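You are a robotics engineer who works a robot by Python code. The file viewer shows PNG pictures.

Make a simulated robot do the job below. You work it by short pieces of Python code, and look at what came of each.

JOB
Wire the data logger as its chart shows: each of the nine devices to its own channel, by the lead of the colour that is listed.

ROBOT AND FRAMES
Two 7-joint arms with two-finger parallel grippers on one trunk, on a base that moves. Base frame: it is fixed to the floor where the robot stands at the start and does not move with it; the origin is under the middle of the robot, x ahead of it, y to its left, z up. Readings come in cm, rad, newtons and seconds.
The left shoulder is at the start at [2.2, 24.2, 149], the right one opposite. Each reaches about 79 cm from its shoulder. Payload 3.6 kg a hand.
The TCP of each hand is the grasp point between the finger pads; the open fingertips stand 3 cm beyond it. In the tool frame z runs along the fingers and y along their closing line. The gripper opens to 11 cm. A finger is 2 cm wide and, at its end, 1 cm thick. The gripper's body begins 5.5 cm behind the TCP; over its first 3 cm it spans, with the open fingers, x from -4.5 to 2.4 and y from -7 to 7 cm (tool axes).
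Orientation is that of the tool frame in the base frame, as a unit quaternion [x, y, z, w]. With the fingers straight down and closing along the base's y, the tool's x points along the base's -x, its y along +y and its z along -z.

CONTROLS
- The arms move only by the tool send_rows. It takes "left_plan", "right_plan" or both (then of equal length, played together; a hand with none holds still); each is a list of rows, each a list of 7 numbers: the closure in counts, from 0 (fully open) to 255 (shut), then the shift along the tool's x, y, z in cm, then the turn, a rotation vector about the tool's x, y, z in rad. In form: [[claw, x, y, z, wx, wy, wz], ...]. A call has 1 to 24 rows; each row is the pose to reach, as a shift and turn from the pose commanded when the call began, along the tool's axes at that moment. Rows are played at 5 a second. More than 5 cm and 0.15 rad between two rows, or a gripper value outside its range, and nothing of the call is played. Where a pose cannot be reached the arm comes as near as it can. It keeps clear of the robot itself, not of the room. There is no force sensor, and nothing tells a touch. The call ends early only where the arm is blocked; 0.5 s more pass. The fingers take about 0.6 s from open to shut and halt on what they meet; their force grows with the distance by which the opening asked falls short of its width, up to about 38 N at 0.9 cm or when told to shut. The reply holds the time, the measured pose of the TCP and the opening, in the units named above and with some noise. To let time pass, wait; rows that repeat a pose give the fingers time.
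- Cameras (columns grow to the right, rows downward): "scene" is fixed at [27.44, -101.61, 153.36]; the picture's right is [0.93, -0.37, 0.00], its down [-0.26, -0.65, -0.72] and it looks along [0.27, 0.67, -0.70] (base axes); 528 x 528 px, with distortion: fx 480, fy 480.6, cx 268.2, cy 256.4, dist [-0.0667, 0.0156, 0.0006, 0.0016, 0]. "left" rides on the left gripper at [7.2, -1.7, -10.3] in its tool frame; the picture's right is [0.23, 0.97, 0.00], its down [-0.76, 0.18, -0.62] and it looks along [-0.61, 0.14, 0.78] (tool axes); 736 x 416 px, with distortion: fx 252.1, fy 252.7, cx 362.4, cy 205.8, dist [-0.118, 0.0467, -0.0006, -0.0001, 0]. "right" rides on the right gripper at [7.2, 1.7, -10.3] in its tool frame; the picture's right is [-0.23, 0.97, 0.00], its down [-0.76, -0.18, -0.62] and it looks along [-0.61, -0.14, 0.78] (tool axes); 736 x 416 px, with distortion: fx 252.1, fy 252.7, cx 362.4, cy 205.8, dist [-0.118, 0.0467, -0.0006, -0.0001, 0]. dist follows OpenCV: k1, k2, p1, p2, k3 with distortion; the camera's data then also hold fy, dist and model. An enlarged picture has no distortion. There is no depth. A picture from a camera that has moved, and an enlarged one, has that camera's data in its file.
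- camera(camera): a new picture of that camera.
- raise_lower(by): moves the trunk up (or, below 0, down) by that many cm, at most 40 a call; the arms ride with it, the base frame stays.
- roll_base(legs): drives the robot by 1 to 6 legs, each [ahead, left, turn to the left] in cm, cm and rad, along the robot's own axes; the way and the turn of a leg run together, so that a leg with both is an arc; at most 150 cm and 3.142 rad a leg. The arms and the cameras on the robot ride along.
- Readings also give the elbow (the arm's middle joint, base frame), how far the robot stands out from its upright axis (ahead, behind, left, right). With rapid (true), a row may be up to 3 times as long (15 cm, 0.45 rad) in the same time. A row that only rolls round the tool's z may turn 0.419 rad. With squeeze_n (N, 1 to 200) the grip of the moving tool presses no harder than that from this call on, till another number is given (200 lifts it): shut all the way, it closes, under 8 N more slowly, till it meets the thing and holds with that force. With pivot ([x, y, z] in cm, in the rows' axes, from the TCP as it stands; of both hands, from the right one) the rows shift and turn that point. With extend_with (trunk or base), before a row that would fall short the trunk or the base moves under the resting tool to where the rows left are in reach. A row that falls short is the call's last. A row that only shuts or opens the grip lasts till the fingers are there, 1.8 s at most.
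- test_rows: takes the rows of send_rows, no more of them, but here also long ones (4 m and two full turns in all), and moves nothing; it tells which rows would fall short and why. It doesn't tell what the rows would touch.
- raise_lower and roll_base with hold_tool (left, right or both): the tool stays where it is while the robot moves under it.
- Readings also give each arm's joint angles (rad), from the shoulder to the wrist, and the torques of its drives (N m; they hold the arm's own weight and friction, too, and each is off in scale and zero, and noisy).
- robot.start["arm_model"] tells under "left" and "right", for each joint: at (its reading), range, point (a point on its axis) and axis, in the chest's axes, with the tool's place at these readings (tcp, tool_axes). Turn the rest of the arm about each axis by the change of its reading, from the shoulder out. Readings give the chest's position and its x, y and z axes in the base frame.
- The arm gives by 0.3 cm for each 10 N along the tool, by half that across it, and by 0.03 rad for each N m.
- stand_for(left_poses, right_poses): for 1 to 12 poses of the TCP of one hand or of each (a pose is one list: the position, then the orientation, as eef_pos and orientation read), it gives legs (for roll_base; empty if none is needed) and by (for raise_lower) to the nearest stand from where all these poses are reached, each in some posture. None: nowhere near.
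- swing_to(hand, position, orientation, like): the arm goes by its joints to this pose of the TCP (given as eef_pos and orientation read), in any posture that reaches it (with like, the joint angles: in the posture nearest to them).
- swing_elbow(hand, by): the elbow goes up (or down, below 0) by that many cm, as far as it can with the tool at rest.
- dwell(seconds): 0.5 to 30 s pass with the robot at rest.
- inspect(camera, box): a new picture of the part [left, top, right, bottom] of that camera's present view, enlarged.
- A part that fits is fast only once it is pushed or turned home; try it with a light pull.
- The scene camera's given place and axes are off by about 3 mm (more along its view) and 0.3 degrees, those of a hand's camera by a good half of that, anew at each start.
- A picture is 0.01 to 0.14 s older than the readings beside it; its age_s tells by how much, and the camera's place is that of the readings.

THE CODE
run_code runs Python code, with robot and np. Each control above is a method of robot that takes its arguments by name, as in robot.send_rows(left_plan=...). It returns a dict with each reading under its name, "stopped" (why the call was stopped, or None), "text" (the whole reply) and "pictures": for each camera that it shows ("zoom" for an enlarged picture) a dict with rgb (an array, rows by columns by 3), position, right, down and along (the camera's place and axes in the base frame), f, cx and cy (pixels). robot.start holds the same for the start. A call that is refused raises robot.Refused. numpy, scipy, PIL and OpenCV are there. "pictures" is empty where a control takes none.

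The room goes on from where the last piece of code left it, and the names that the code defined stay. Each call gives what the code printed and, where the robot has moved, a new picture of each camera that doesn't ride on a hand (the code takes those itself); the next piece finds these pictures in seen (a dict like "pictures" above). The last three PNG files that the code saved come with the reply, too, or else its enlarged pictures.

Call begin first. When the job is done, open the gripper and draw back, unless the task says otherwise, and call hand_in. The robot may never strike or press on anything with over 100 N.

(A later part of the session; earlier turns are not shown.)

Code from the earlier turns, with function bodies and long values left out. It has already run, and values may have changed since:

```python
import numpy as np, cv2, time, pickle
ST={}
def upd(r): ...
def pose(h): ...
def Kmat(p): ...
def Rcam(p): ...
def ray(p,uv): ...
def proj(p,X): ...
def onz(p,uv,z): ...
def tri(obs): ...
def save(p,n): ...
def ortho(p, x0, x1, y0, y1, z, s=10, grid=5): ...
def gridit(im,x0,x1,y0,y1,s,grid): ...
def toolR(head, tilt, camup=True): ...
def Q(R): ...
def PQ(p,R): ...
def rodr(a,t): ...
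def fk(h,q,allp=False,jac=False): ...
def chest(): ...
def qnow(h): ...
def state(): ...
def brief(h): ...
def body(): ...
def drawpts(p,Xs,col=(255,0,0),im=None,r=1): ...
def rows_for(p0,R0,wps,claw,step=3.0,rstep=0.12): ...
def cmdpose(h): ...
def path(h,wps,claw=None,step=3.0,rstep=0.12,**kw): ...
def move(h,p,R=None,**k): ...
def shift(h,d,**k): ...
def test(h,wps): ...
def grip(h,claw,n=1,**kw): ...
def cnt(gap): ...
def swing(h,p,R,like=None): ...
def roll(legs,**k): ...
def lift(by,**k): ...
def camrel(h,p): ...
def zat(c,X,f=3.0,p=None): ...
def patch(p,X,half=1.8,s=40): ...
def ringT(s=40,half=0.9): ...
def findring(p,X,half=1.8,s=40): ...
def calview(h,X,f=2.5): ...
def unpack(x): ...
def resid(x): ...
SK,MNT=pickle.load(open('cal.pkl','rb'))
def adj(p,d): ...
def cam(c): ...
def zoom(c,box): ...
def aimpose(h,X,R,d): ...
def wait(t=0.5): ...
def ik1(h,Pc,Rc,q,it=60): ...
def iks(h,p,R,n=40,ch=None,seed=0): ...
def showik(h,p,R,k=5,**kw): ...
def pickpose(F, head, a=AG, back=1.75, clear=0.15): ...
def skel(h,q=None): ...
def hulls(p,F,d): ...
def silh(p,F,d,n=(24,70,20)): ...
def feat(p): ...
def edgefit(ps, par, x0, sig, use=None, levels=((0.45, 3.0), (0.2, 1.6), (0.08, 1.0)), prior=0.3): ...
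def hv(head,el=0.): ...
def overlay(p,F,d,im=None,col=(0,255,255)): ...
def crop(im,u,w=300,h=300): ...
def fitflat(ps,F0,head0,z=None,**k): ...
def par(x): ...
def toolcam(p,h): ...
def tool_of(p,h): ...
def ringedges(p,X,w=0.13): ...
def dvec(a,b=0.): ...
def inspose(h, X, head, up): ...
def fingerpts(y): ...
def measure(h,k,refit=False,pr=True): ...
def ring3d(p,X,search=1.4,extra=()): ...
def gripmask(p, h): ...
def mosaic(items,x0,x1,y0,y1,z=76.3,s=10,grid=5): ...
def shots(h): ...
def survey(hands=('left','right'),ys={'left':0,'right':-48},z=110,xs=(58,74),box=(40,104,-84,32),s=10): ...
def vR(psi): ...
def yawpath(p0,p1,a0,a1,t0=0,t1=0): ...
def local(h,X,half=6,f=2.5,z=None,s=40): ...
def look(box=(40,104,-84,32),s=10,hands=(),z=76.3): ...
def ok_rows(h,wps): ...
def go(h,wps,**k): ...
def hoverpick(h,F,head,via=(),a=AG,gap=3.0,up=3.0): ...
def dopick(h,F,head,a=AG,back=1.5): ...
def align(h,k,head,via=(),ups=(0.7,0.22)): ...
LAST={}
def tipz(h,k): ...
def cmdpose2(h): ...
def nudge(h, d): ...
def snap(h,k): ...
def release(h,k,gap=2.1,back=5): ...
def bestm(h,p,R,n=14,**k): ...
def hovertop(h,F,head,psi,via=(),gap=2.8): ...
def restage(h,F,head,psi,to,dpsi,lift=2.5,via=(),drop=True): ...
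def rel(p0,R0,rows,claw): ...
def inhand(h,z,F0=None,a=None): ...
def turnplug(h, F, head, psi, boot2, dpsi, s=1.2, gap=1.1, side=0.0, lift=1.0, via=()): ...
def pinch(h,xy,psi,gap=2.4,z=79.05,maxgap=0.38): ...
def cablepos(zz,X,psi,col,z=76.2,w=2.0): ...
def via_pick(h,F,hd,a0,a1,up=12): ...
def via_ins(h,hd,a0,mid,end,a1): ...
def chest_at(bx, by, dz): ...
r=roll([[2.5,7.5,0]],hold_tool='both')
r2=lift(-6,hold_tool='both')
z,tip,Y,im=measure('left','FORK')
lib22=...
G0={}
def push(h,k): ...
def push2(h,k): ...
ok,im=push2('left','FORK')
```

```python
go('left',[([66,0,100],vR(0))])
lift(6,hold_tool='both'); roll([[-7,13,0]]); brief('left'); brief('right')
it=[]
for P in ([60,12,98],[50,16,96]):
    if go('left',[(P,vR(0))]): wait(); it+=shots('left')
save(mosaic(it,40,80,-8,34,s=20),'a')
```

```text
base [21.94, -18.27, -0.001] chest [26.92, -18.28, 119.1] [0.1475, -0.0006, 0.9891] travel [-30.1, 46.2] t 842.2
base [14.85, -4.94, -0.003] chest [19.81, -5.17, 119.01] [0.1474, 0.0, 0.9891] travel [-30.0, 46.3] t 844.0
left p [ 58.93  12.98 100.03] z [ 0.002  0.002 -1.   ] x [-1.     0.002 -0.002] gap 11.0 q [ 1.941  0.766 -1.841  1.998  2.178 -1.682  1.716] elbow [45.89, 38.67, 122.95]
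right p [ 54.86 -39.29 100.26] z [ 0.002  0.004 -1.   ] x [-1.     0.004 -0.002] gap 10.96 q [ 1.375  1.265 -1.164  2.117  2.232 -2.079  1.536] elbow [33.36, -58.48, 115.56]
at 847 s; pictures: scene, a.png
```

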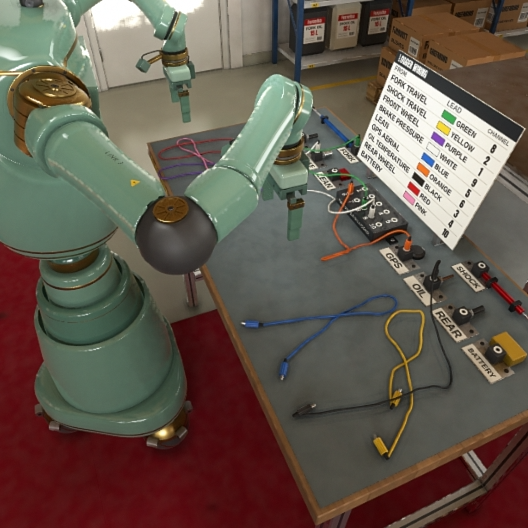

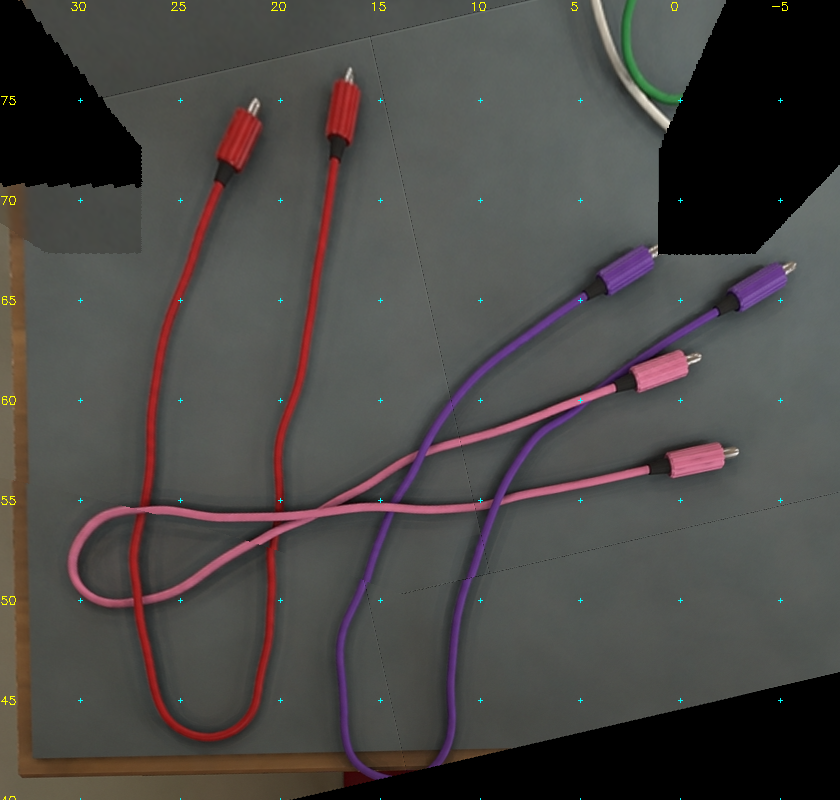

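```python
go('right',[([54,-22,98],toolR(85,35,False))])
go('left',[([51,29,87],vR(0))],claw=cnt(6)); wait(); zz=zat('left',[52,30,76.2],2)
xy,ps=cablepos(zz,(52,30.3),0,lambda v:v[:,0]-v[:,1],w=1.2); print(xy,ps)
g=pinch('left',xy,ps,gap=1.8)
if g:
    ok=go('left',[([53,29,87],None),([57,22,98],toolR(0,10,False))],step=1.3); wait(); print(ST['left_finger_gap'])
    a=zoom('scene',[130,70,330,270])['rgb']
    ok=ok and ST['left_finger_gap']>.15 and go('left',[([60,17,109],toolR(-10,30,False))],step=1.3); wait(); brief('left')
    b=zoom('scene',[130,70,330,270])['rgb']; save(np.hstack([a,b]),'a'); save(zat('right',[56,16,82],2.2)['rgb'][::-1,::-1],'b')
```

```text
cable offsets [ 0.1   0.2  -0.03]
[52.   30.39] -4.645078425891611
at [52.   30.32 79.11] cmd z 78.95
gap 0.23 z 79.1
0.23
left p [ 59.96  16.99 109.23] z [ 0.495 -0.086 -0.865] x [-0.852  0.15  -0.502] gap 0.23 q [ 2.051  1.077 -1.688  2.316  1.819 -1.607  1.588] elbow [38.43, 45.1, 124.03]
at 865 s; pictures: scene, a.png, b.png
```

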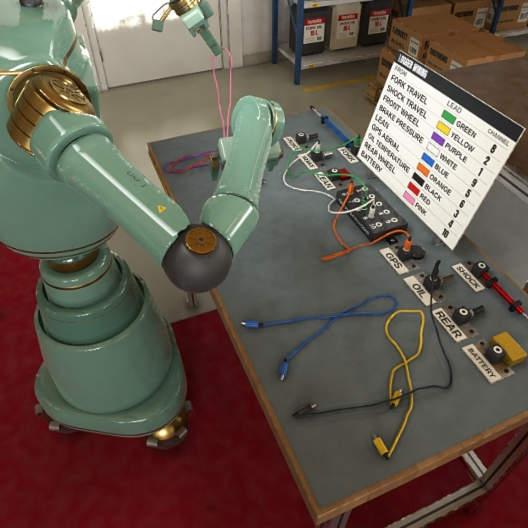

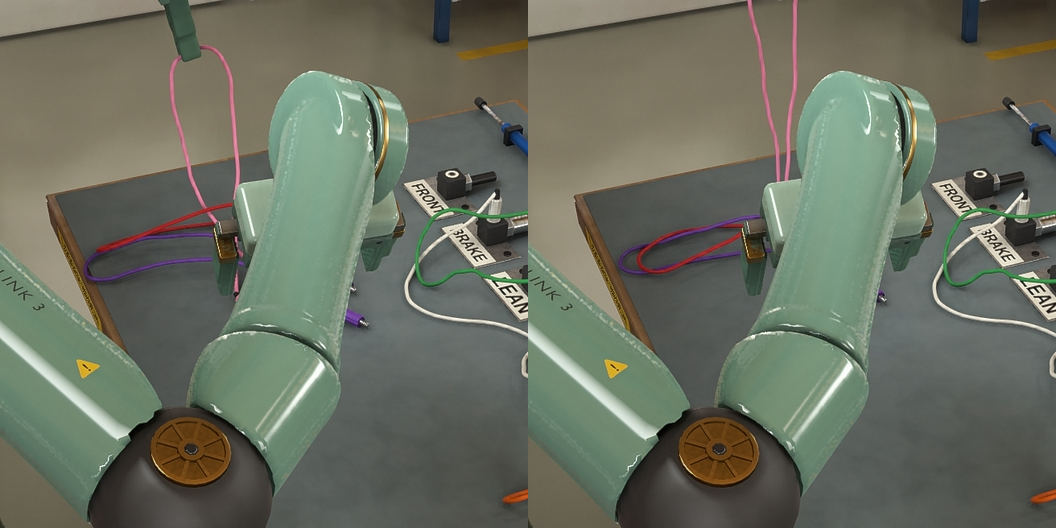

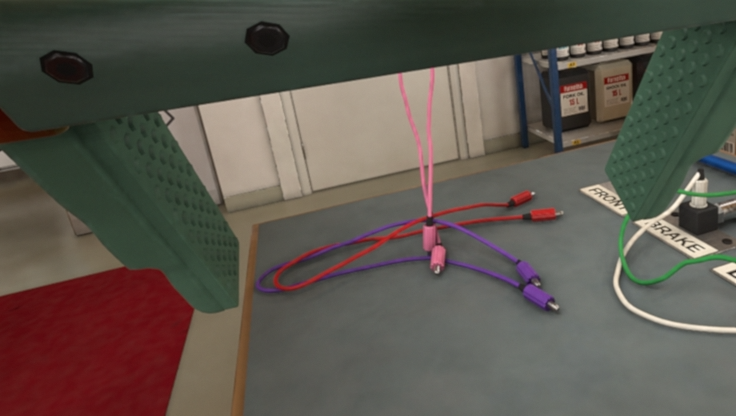

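```python
ok=go('left',[([62,16,118],toolR(-10,45,False))],step=0.9); wait(1.5); brief('left')
save(zat('right',[56,16,84],2.2)['rgb'][::-1,::-1],'b')
```

```text
left p [ 62.05  15.97 118.08] z [ 0.694 -0.122 -0.709] x [-0.698  0.124 -0.705] gap 0.23 q [ 2.176  1.061 -1.597  2.309  1.763 -1.6    1.616] elbow [38.02, 44.73, 126.33]
at 871 s; pictures: scene, b.png
```

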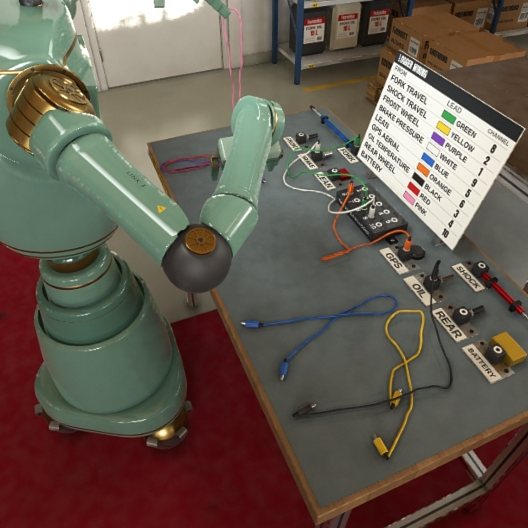

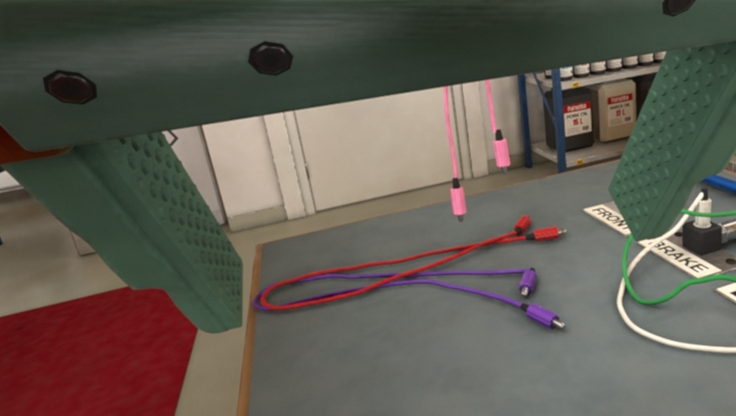

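```python
go('right',[([58,-45,100],vR(0))])
ok=go('left',[([63,12,120],toolR(-10,45,False))],step=1.2)
roll([[2,-24,0]]); wait(3)
wps=[([68,-14,118],toolR(-10,45,False)),([67,-15,110],toolR(-10,40,False)),([62,-21,100],toolR(-10,25,False)),([54,-30,88],toolR(-20,10,False)),([48,-37,80.5],toolR(-30,0,False))]
if ok_rows('left',wps):
    ok=path('left',wps[:1],step=0.8); wait(2); ok=ok and path('left',wps[1:],step=1.2); wait()
    if ok:
        move('left',[48,-37,79.5]); grip('left',cnt(3.5)); go('left',[([48,-37,86],None),([56,-24,98],vR(-10))]); grip('left',0); wait()
        it=shots('left'); save(mosaic(it,44,80,-46,-2,s=16),'a')
```

```text
base [16.2, -29.46, -0.005] chest [21.72, -29.11, 119.27] [0.146, 0.0001, 0.9893] travel [-30.2, 46.1] t 881.6
at 905 s; pictures: scene, a.png
```

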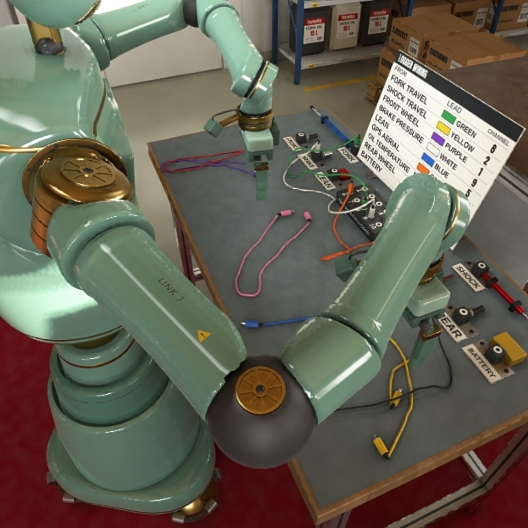

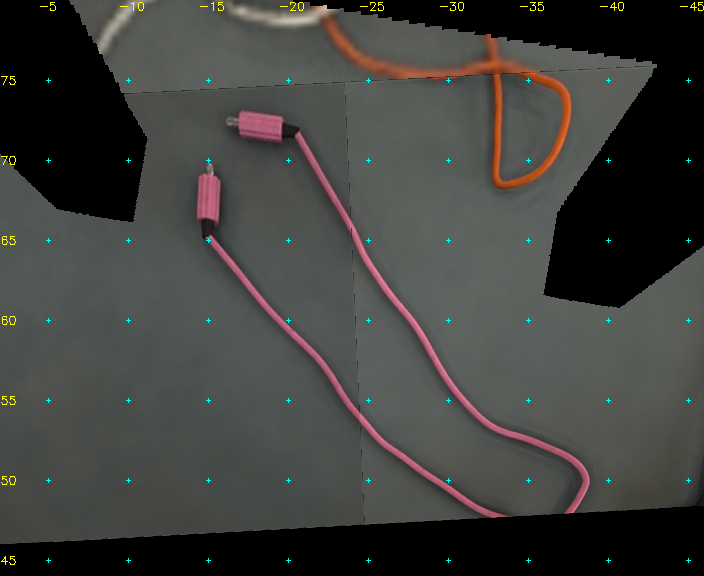

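```python
go('left',[([60,0,102],vR(0))])
roll([[3,8,0]])
R=toolR(30,30,False); go('right',[([68,-45,97],toolR(15,15,False)),(aimpose('right',SK[10]+[0,0,2],R,28),R)]); wait(); brief('right')
zr=zat('right',SK[10]+[0,3,3],3); zs=zat('scene',SK[9]+[0,0,3],5)
save(zr['rgb'][::-1,::-1],'a')
R=toolR(-20,0,False); go('left',[([76,-16,101],R)]); wait(); zl=zat('left',SK[9]+[0,0,3],3); save(zl['rgb'][::-1,::-1],'b')
```

```text
base [19.32, -21.23, -0.002] chest [24.73, -21.36, 119.18] [0.147, -0.0011, 0.9891] travel [-30.1, 46.2] t 908.9
right p [ 73.58 -35.18  91.24] z [ 0.428  0.254 -0.868] x [-0.75  -0.436 -0.497] gap 10.96 q [ 1.066  0.672 -1.084  1.859  1.304 -1.522  0.949] elbow [48.4, -62.71, 103.64]
at 915 s; pictures: scene, a.png, b.png
```

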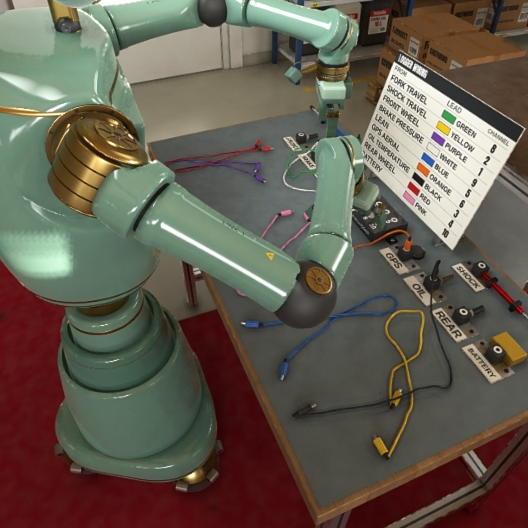

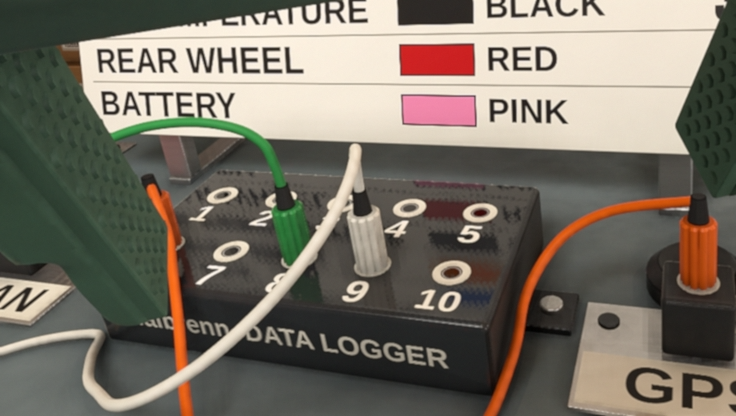

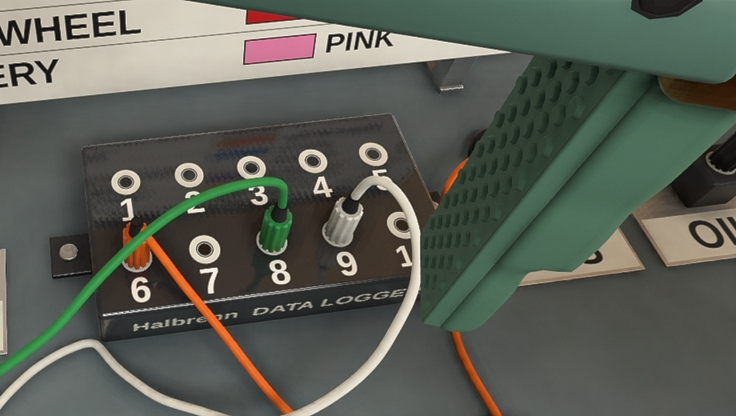

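```python
go('left',[([64,14,102],vR(0))])
go('right',[([68,-30,94],toolR(30,10,False))])
FA,hA=np.array([69,-15.1,76.58]),-2
r=hoverpick('right',FA,hA,via=via_pick('right',FA,hA,30,178),gap=2.6)
if r:
    F,hd,im0=r
    im=dopick('right',F,hd); save(np.hstack([im0[:,168:568],im]),'a'); brief('right')
    if 1.05<ST['right_finger_gap']<1.25:
        im=align('right',10,25,via_ins('right',hd,hd+180,[66,-20,89],[74,-35,90],25))
        if im is not None: save(im,'b')
```

```text
fit [ 68.523 -15.175  76.58 ] -2.9 0.68 elbow [50.54, -42.59, 98.53] q [ 1.037  0.005 -1.756  1.557  0.565 -1.941 -0.737]
corner z 0.15 -0.04 gap 1.12/1.11 inhand [0.481 0.02  3.865] ds 0.01 score 0.41
right p [ 65.27 -14.95  80.79] z [ 0.82  -0.035 -0.571] x [ 0.57  -0.024  0.821] gap 1.11 q [ 1.011 -0.007 -1.754  1.532  0.539 -1.941 -0.731] elbow [49.75, -42.56, 97.97]
inhand [0.481 0.006 3.865] 0.43
tip-map [-0.084 -0.218  1.647] tip-ring [-0.069 -0.238  1.622] 72 765.94 tool-cmd [-0.09  -0.208  0.147]
tip-map [ 0.087 -0.035  0.66 ] tip-ring [0.063 0.12  0.646] 72 766.32 tool-cmd [ 0.014 -0.265  0.082]
tip-map [-0.008 -0.018  0.367] tip-ring [ 0.021 -0.062  0.289] 64 767.98 tool-cmd [-0.021 -0.122  0.214]
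elbow [51.02, -53.89, 100.49] q [ 1.037  0.358 -1.066  1.302  1.012 -1.192  0.717]
at 943 s; pictures: scene, a.png, b.png
```

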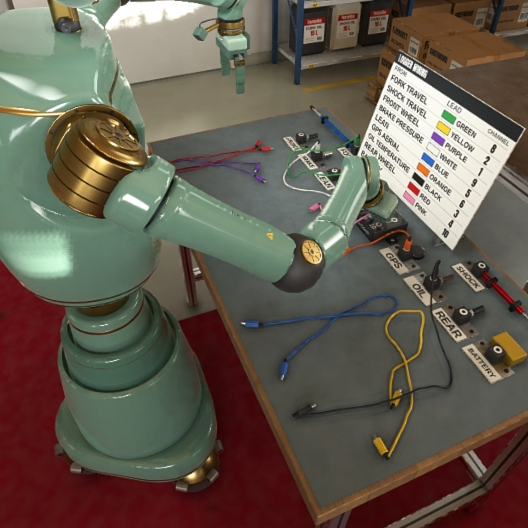

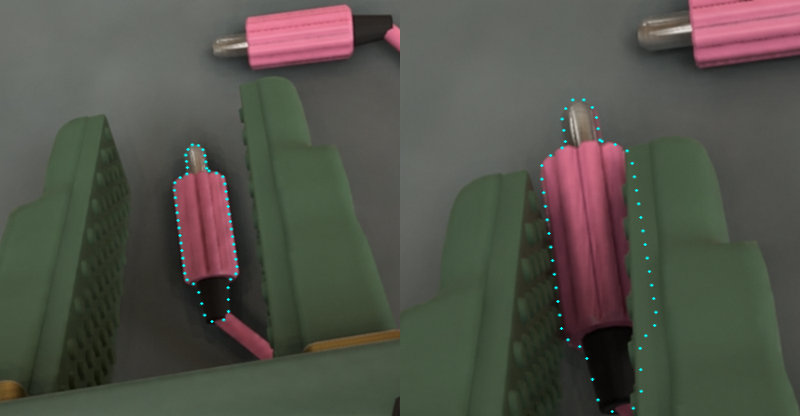

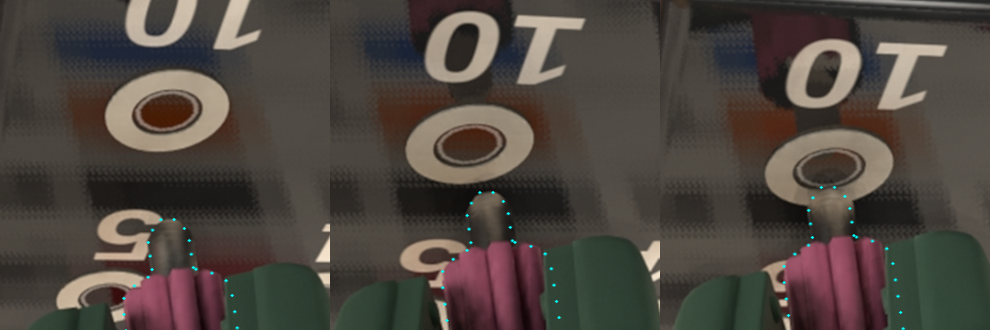

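```python
ok,im=push('right',10); print(ok); save(im,'a')
if ok:
    a=release('right',10); save(a,'b'); P,R=cmdpose('right'); go('right',[(P-4*R[:,2]+[0,0,5],R),([68,-30,102],vR(0))]); grip('right',0); wait()
    it=shots('right'); go('right',[([58,-30,102],vR(0))]); wait(); it+=shots('right'); save(mosaic(it,46,94,-52,-4,s=13),'c')
```

```text
enter [-0.121  0.1   -0.286] give [-0.089  0.048  0.259]
push [ 0.038 -0.025 -0.568] give [ 0.051 -0.082  0.519] gap 1.11
push [ 0.048 -0.038 -0.791] give [ 0.071 -0.102  0.599] gap 1.11
push [-0.024  0.064 -0.907] give [-0.009 -0.002  0.729] gap 1.11
pull [-0.039  0.049 -0.89 ] give [ 0.041  0.028 -0.17 ]
True
at 958 s; pictures: scene, a.png, b.png, c.png
```

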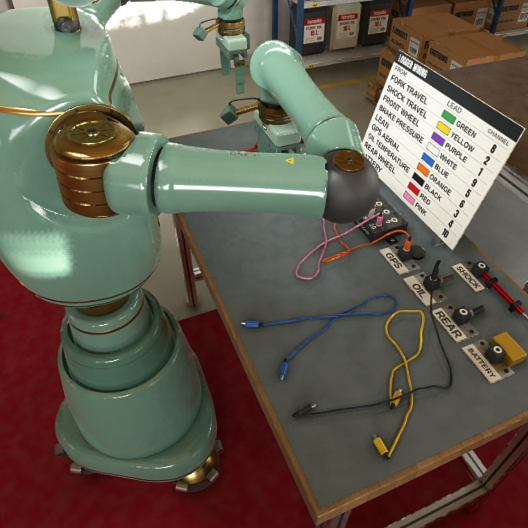

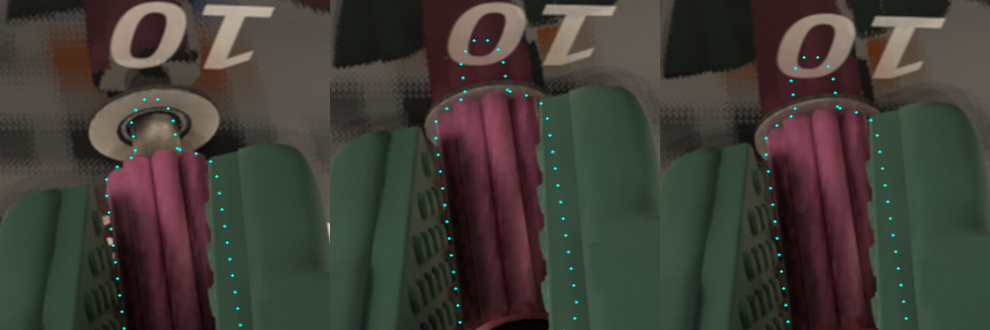

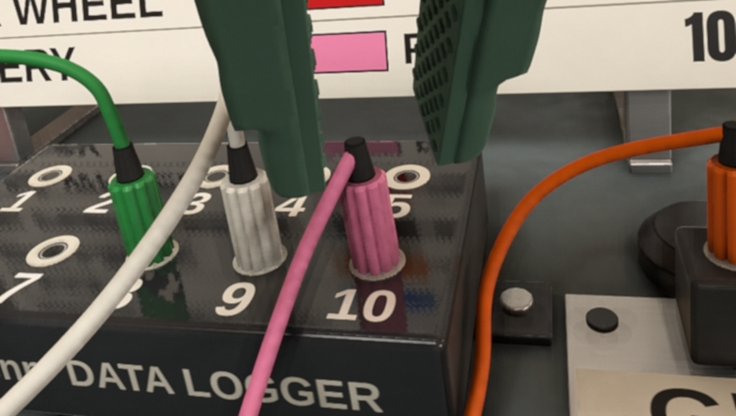

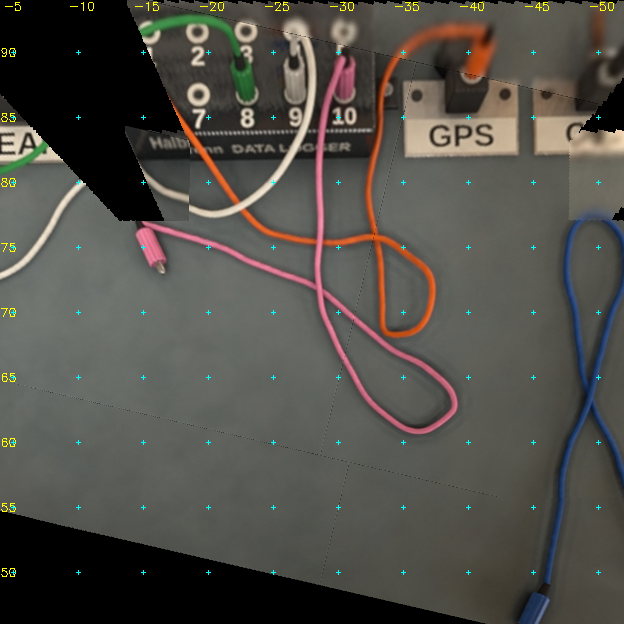

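```python
r=hovertop('right',np.array([73.8,-16.1,76.58]),208,28,via=[([68,-20,94],vR(20))],gap=3.5)
if r:
    F,hd,im0=r; save(im0,'a')
```

```text
fit [ 73.767 -16.345  76.58 ] 205.2 0.69 q [ 1.267 -0.288 -1.232  0.539  1.48  -1.716  0.827]
at 961 s; pictures: scene, a.png
```

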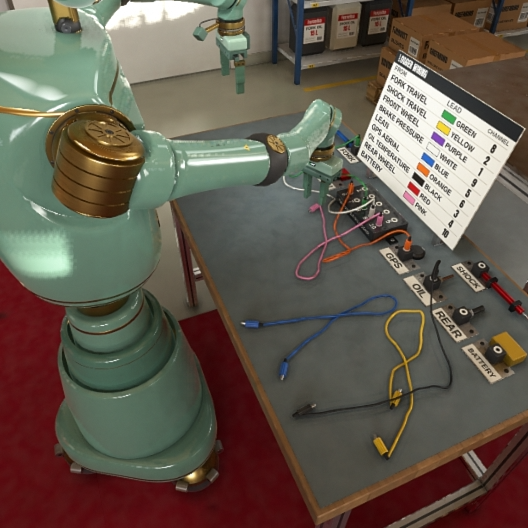

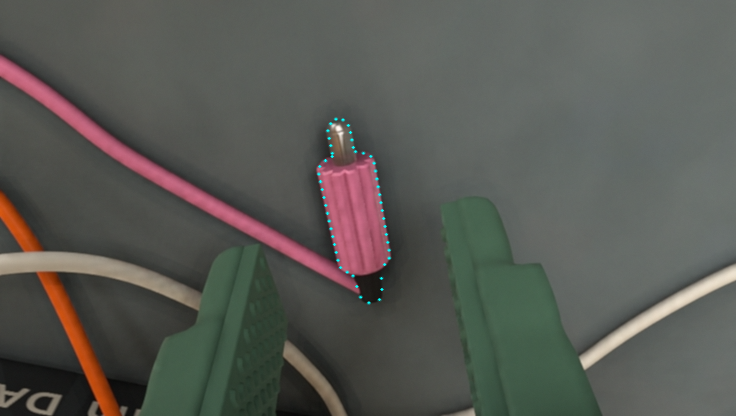

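```python
r=turnplug('right',F,hd,hd-180,(63,-21),122-hd,s=-0.6,gap=2.0,lift=1.5)
if r:
    F,hd,im=r
    r=hoverpick('right',F,hd,gap=2.6)
    if r:
        F,hd,im0=r; save(im0,'a')
```

```text
gap 1.14 z 0.3400000000000034
now [ 61.166 -18.319  76.58 ] 123.4 0.71
fit [ 61.127 -18.275  76.58 ] 123.3 0.65 elbow [49.77, -52.73, 98.73] q [ 0.967  0.304 -1.161  1.175  2.309 -1.583  2.021]
at 975 s; pictures: scene, a.png
```

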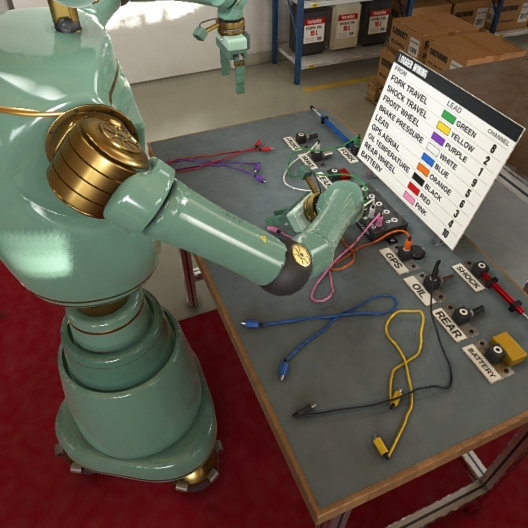

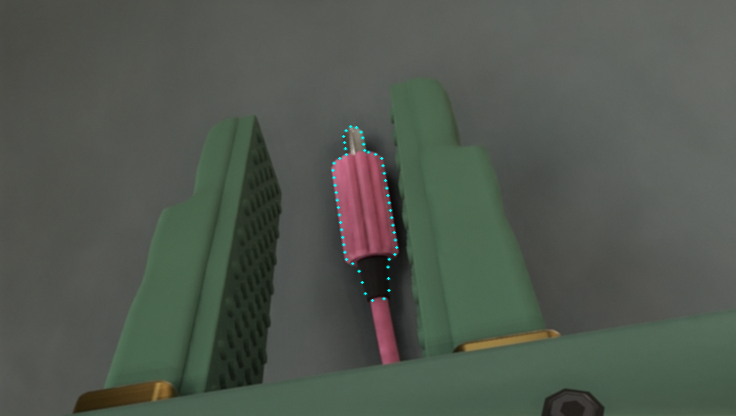

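```python
im=dopick('right',F,hd); save(im,'a'); brief('right')
if 1.05<ST['right_finger_gap']<1.25:
    P=cmdpose('right')[0]
    ok=go('right',[(P+[0,0,6],toolR(hd,35,True)),([60,-25,96],toolR(-45,-5,False)),([59,-38,106],toolR(-15,15,False)),([62,-58,106],toolR(0,25,False))],step=2)
    if ok:
        im=align('right','BATTERY',-5,[([72,-68,94],toolR(-5,30,False))])
        if im is not None: save(im,'b')
```

```text
corner z 0.01 0.01 gap 1.15/1.15 inhand [0.44  0.015 3.802] ds -0.07 score 0.52
right p [ 63.05 -21.33  80.75] z [-0.452  0.684 -0.573] x [-0.316  0.478  0.82 ] gap 1.15 q [ 0.962  0.284 -1.157  1.129  2.311 -1.592  1.991] elbow [49.71, -51.93, 98.05]
inhand [0.441 0.013 3.803] 0.59
tip-map [-0.014 -0.12   1.691] tip-ring [-0.006 -0.057  1.716] 72 763.17 tool-cmd [-0.006 -0.126  0.196]
tip-map [-0.079 -0.07   0.755] tip-ring [-0.079  0.073  0.761] 72 762.52 tool-cmd [-0.074 -0.126  0.277]
tip-map [ 0.026 -0.115  0.117] tip-ring None 0 None tool-cmd [-0.045 -0.105  0.182]
elbow [47.19, -66.17, 106.77] q [ 1.148  0.805 -1.175  0.869  1.412 -0.815  0.372]
at 995 s; pictures: scene, a.png, b.png
```

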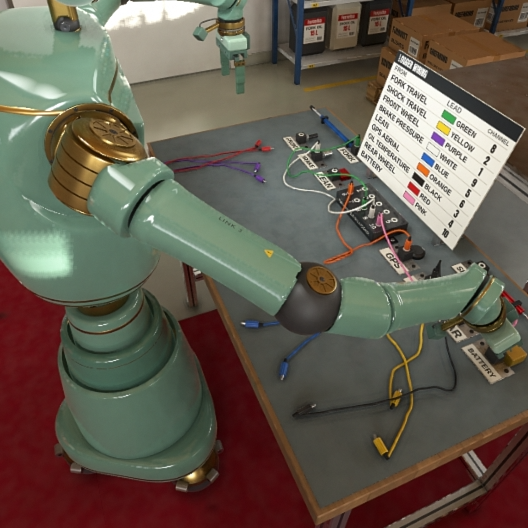

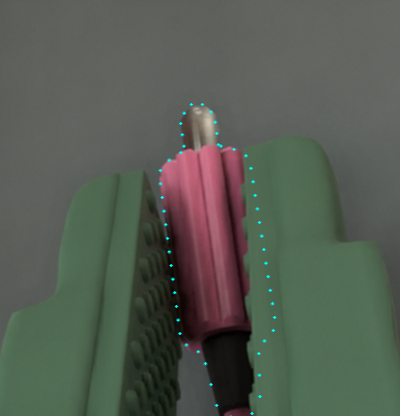

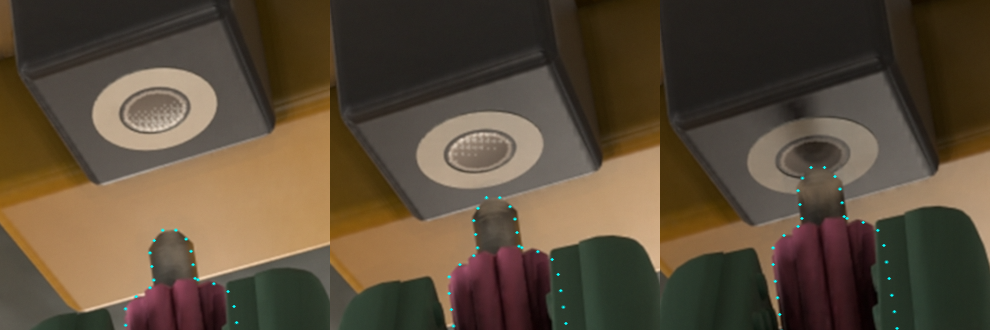

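```python
tip,_=LAST['right']; LAST['right']=(tip,tip-np.array([0.02,0.01,0.16]))
ok,im=push('right','BATTERY'); print(ok); save(im,'a')
if ok:
    a=release('right','BATTERY'); P,R=cmdpose('right'); go('right',[(P-4*R[:,2]+[0,0,5],R),([68,-58,104],vR(0))]); grip('right',0); wait()
    it=shots('right'); go('right',[([56,-55,102],vR(0))]); wait(); it+=shots('right'); save(mosaic(it,42,94,-82,-20,s=14),'c')
```

```text
enter [ 0.108 -0.02  -0.237] give [0.07 0.05 0.15]
push [-0.105 -0.123 -0.405] give [-0.17 -0.06  0.52] gap 1.15
push [-0.045 -0.002 -0.74 ] give [-0.1   0.05  0.49] gap 1.15
push [ 0.065 -0.123 -0.94 ] give [ 0.01 -0.07  0.54] gap 1.15
pull [ 0.068 -0.12  -0.931] give [ 0.04 -0.06 -0.2 ]
True
at 1010 s; pictures: scene, a.png, c.png
```

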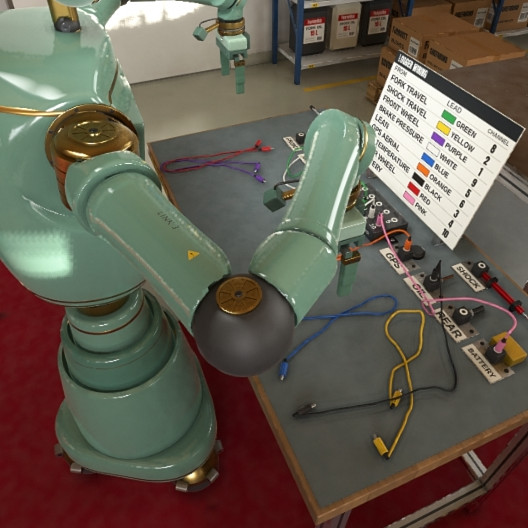

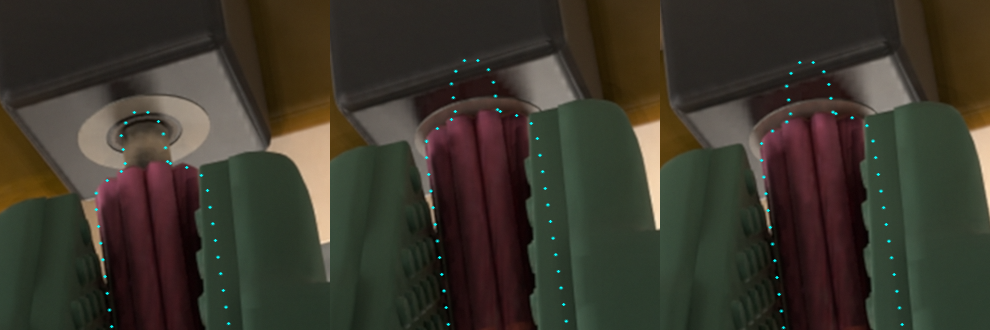

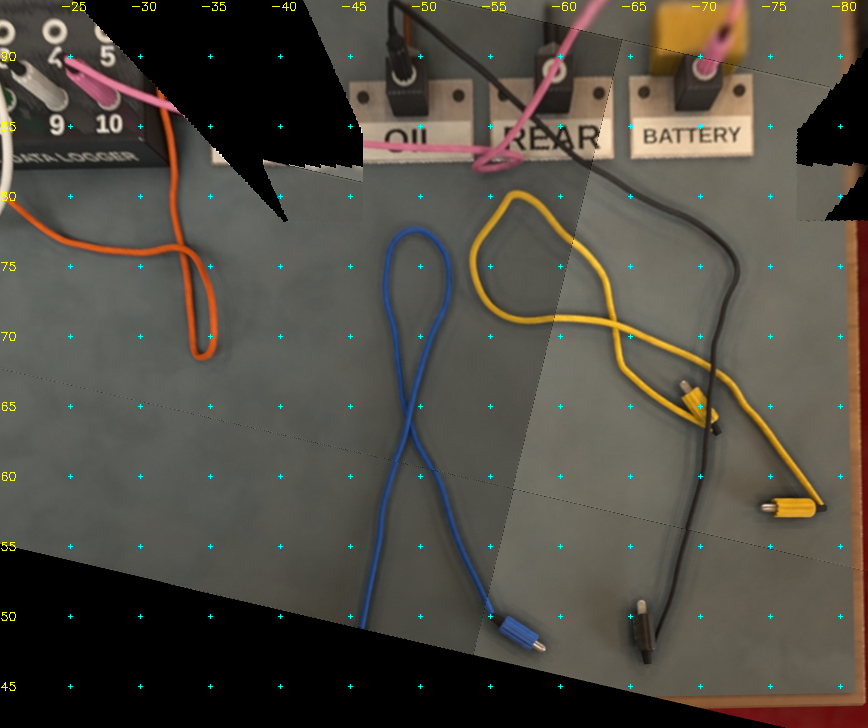

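```python
go('right',[([52,-45,90],vR(-15))]); wait(); zz,im=local('right',np.array([48,-45,76.58]),half=5,f=2.0,s=40); save(im,'a')
```

```text
at 1012 s; pictures: scene, a.png
```

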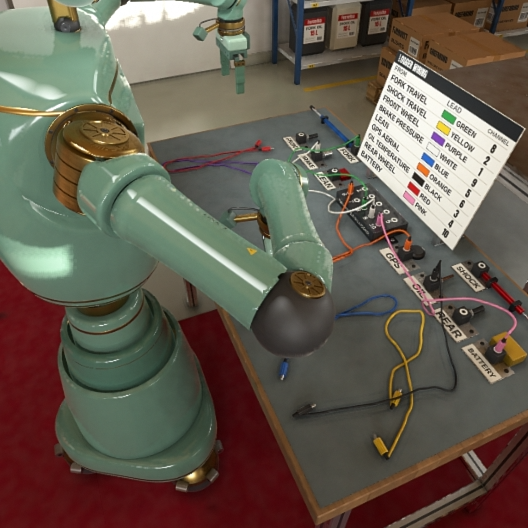

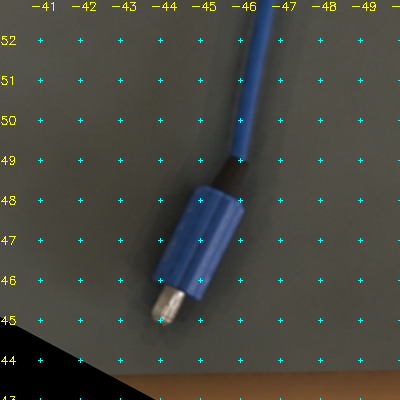

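```python
r=hovertop('right',np.array([45.75,-44.4,76.58]),156,-24,gap=3.0)
if r:
    F,hd,im0=r
    r=turnplug('right',F,hd,hd-180,(56,-33),125-hd,s=-1.2,gap=2.4,lift=1.5)
if r:
    F,hd,im=r
    r=hoverpick('right',F,hd,gap=2.6)
if r:
    F,hd,im0=r
    im=dopick('right',F,hd); save(np.hstack([im0[:,168:568],im]),'a'); brief('right')
```

```text
fit [ 45.942 -44.348  76.58 ] 153.7 0.65 q [ 1.101  1.096 -1.684  2.412  1.37  -1.637  2.311]
gap 1.18 z 0.0799999999999983
STOP None err [-0.078 -0.042 -2.09 ] 0.009
time: 1021.9
left_eef_pos: [63.97, 14.03, 102.15]
left_orientation: [0.002, 1.0, 0.001, -0.001]
left_finger_gap: 11.01
left_joint angles: [1.958, 1.204, -1.784, 1.936, 2.26, -1.888, 1.326]
left_joint torques: [13.16, -1.62, 5.18, -0.91, -0.13, 0.03, -0.02]
left_elbow: [40.52, 30.81, 121.03]
right_ee
now [ 53.841 -30.201  76.58 ] 124.9 0.6
fit [ 53.786 -30.263  76.58 ] 125.0 0.64 elbow [38.76, -58.54, 92.73] q [ 0.504  0.48  -0.579  1.585  2.257 -2.086  2.279]
corner z 0.15 0.12 gap 1.15/1.15 inhand [0.437 0.007 3.886] ds 0.00 score 0.52
right p [ 55.77 -32.86  80.8 ] z [-0.472  0.668 -0.575] x [-0.324  0.476  0.818] gap 1.15 q [ 0.496  0.468 -0.581  1.562  2.239 -2.082  2.26 ] elbow [38.68, -57.96, 92.38]
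at 1031 s; pictures: scene, a.png
```

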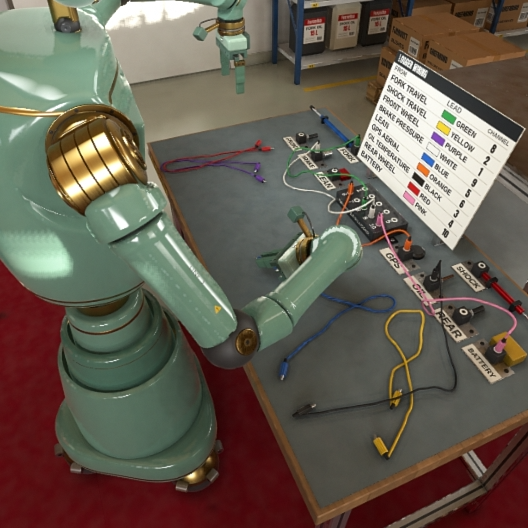

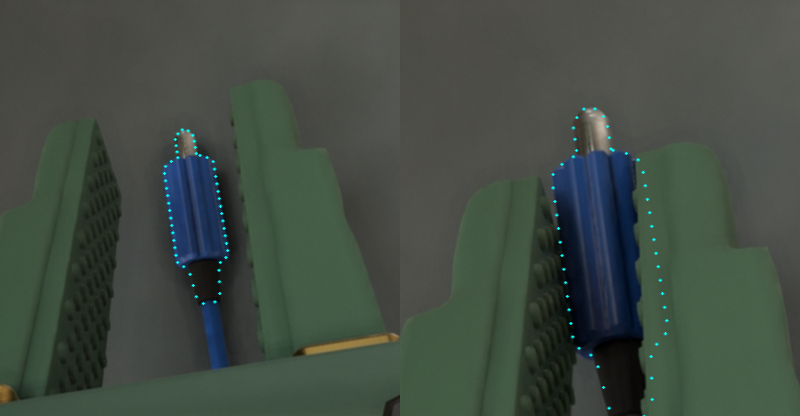

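```python
P=cmdpose('right')[0]; p,R=inspose('right',SK[5],28,1.5)
via=[(P+[2,-1,5],toolR(hd,40,True)),([64,-36,91],toolR(-35,-5,False)),([74,-38,94],toolR(20,20,False)),(p+[0,0,7]-3*hv(28),R)]
im=align('right',5,28,via)
if im is not None: save(im,'a'); save(zat('right',SK[5]+[0,0,1],2.2)['rgb'][::-1,::-1],'b')
```

```text
inhand [0.44  0.007 3.89 ] 0.4
tip-map [ 0.183 -0.153  1.505] tip-ring [ 0.136 -0.133  1.517] 72 761.99 tool-cmd [ 0.185 -0.128  0.016]
tip-map [0.027 0.006 0.664] tip-ring [-0.022  0.046  0.685] 64 761.86 tool-cmd [ 0.156 -0.093 -0.011]
tip-map [ 0.124 -0.029  0.313] tip-ring [0.078 0.045 0.248] 47 765.83 tool-cmd [ 0.232 -0.094  0.102]
elbow [51.15, -47.67, 99.41] q [ 0.993  0.138 -0.705  0.998  0.923 -1.218  0.332]
at 1041 s; pictures: scene, a.png, b.png
```

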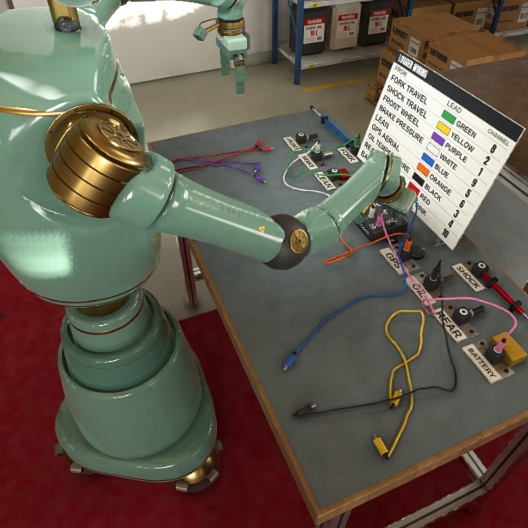

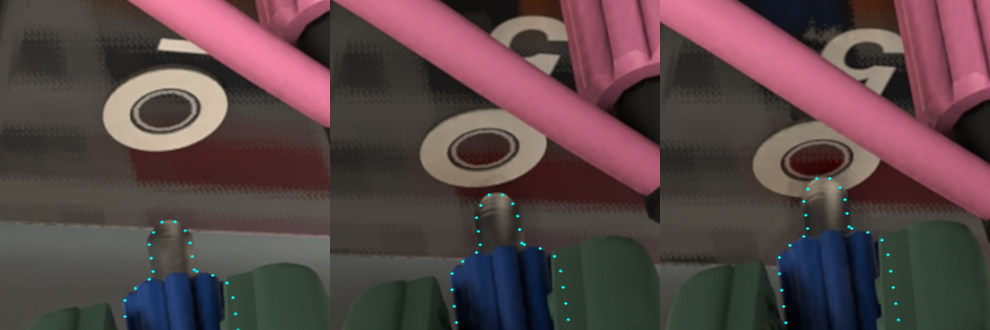

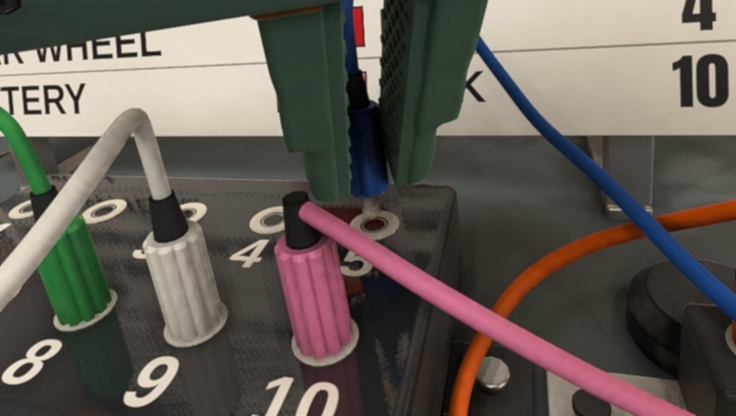

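```python
ok,im=push('right',5); print(ok); save(im,'a')
if ok:
    a=release('right',5,gap=1.95); save(a,'b'); P,R=cmdpose('right'); go('right',[(P-4*R[:,2]+[0,0,5],R),([70,-42,103],vR(0))]); grip('right',0); wait()
    it=shots('right'); go('right',[([56,-48,100],vR(0))]); wait(); it+=shots('right'); save(mosaic(it,42,98,-76,-16,s=12),'c')
```

```text
enter [-0.018  0.087 -0.314] give [-0.062  0.155  0.008]
push [-0.014  0.043 -0.52 ] give [-0.082  0.085  0.338] gap 1.15
push [ 0.072  0.006 -0.683] give [-0.012  0.045  0.468] gap 1.15
push [-0.119 -0.12  -1.08 ] give [-0.182 -0.085  0.328] gap 1.15
push [ 0.063  0.022 -0.989] give [-0.002  0.055  0.618] gap 1.15
pull [ 0.054  0.021 -0.984] give [ 0.038  0.085 -0.19 ]
True
at 1056 s; pictures: scene, a.png, b.png, c.png
```

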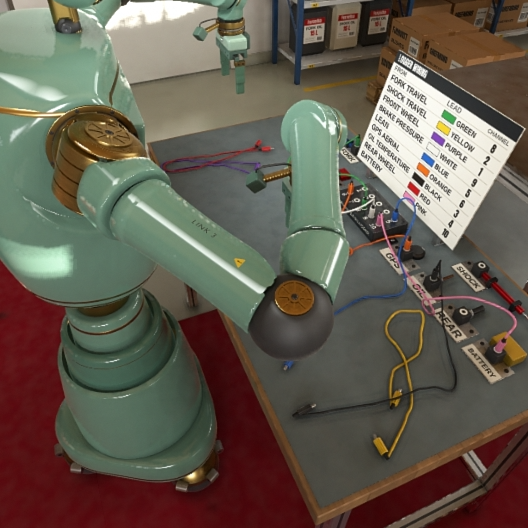

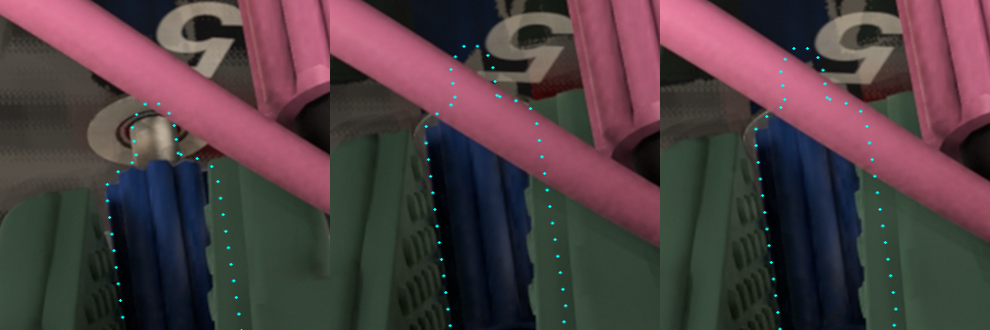

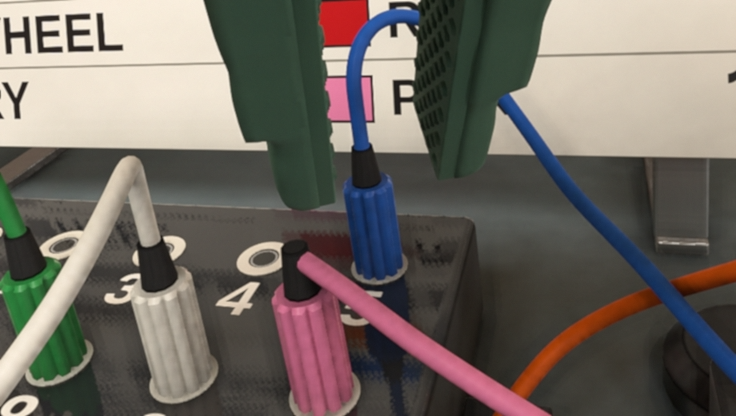

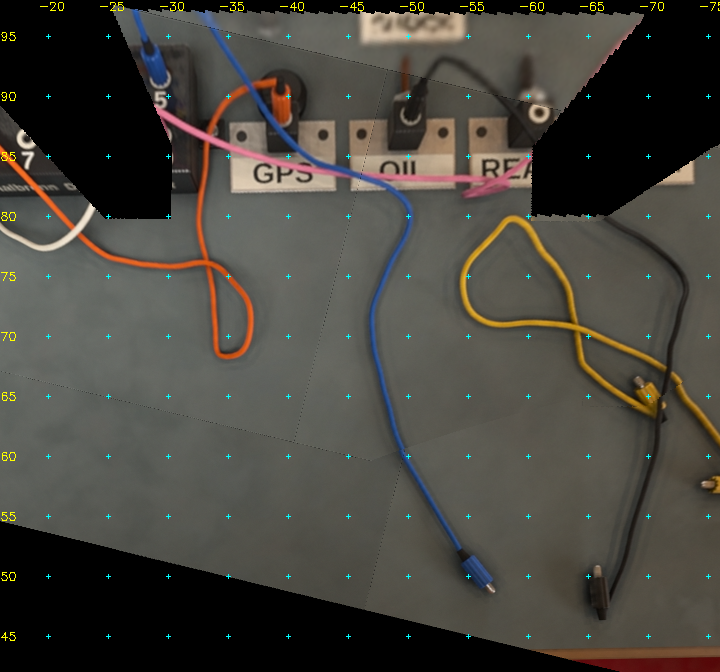

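```python
r=hovertop('right',np.array([49.3,-56.6,76.58]),217,37,gap=3.0)
if r:
    F,hd,im0=r
    r=turnplug('right',F,hd,hd-180,(57,-23),238-hd,s=-1.2,gap=2.4,lift=2.5,via=[(52,-40)])
if r:
    F,hd,im=r; hd-=360
    go('right',[([57,-28,92],None),([62,-55,102],vR(10))])
    r=hoverpick('left',F,hd,via=[([62,-6,94],vR(10)),([58,-16,91],toolR(40,-30,False))],gap=2.6)
if r:
    F,hd,im0=r; save(im0,'a')
```

```text
fit [ 49.453 -56.303  76.58 ] 218.6 0.63 q [ 0.447  1.335 -0.871  2.25   1.482 -1.557  0.702]
gap 1.14 z 0.12999999999999545
now [ 53.983 -25.081  76.58 ] 194.6 0.75
fit [ 54.125 -25.165  76.58 ] -165.0 0.67 elbow [53.55, -0.66, 102.57] q [ 1.176 -0.021 -1.529  0.819  2.7   -2.1    1.784]
at 1080 s; pictures: scene, a.png
```

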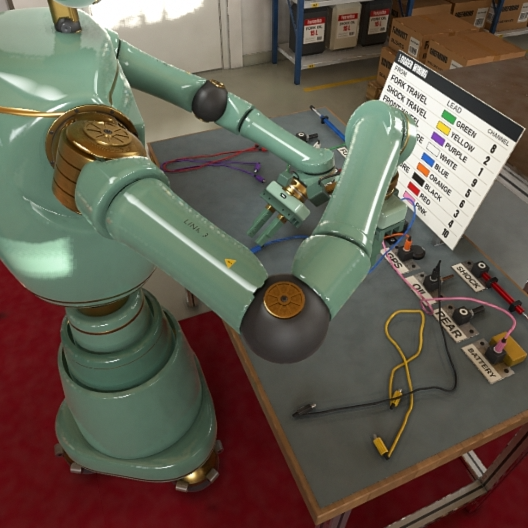

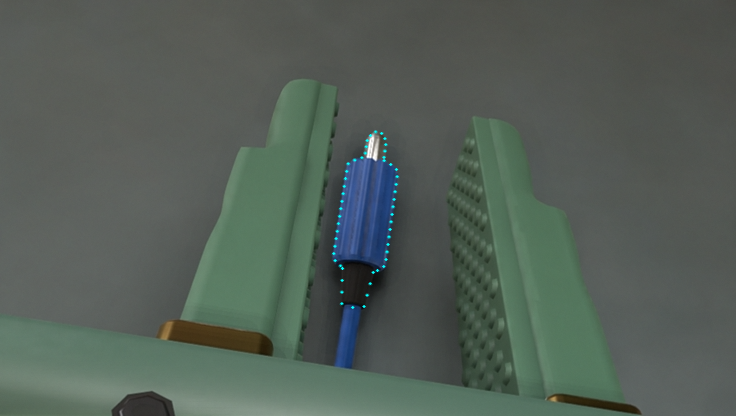

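```python
im=dopick('left',F,hd); save(im,'a'); brief('left')
if 1.05<ST['left_finger_gap']<1.25:
    P=cmdpose('left')[0]; p,R=inspose('left',SK['LEAN'],0,1.5)
    via=[(P+[0,1,5],toolR(hd,40,True)),([60,-14,88],toolR(10,-5,False)),([68,-5,89],toolR(0,20,False)),(p+[0,0,4]-4*hv(0),R)]
    im=align('left','LEAN',0,via)
    if im is not None: save(im,'b')
```

```text
corner z 0.05 0.04 gap 1.14/1.13 inhand [0.471 0.019 3.846] ds -0.01 score 0.55
left p [ 57.25 -24.13  80.84] z [-0.793 -0.215 -0.571] x [-0.551 -0.15   0.821] gap 1.13 q [ 1.11  -0.044 -1.393  0.768  2.609 -2.183  1.824] elbow [52.59, -1.41, 101.18]
inhand [0.482 0.008 3.861] 0.37
tip-map [0.038 0.079 1.663] tip-ring [0.021 0.042 1.633] 72 764.58 tool-cmd [0.055 0.075 0.188]
tip-map [-0.03  -0.005  0.75 ] tip-ring [-0.017 -0.024  0.748] 72 765.15 tool-cmd [-0.024  0.039  0.194]
tip-map [0.123 0.068 0.231] tip-ring [0.054 0.027 0.188] 58 761.93 tool-cmd [0.109 0.08  0.202]
elbow [52.14, 13.75, 103.06] q [ 1.143  0.445 -1.283  1.314  0.915 -1.262  1.332]
at 1093 s; pictures: scene, a.png, b.png
```

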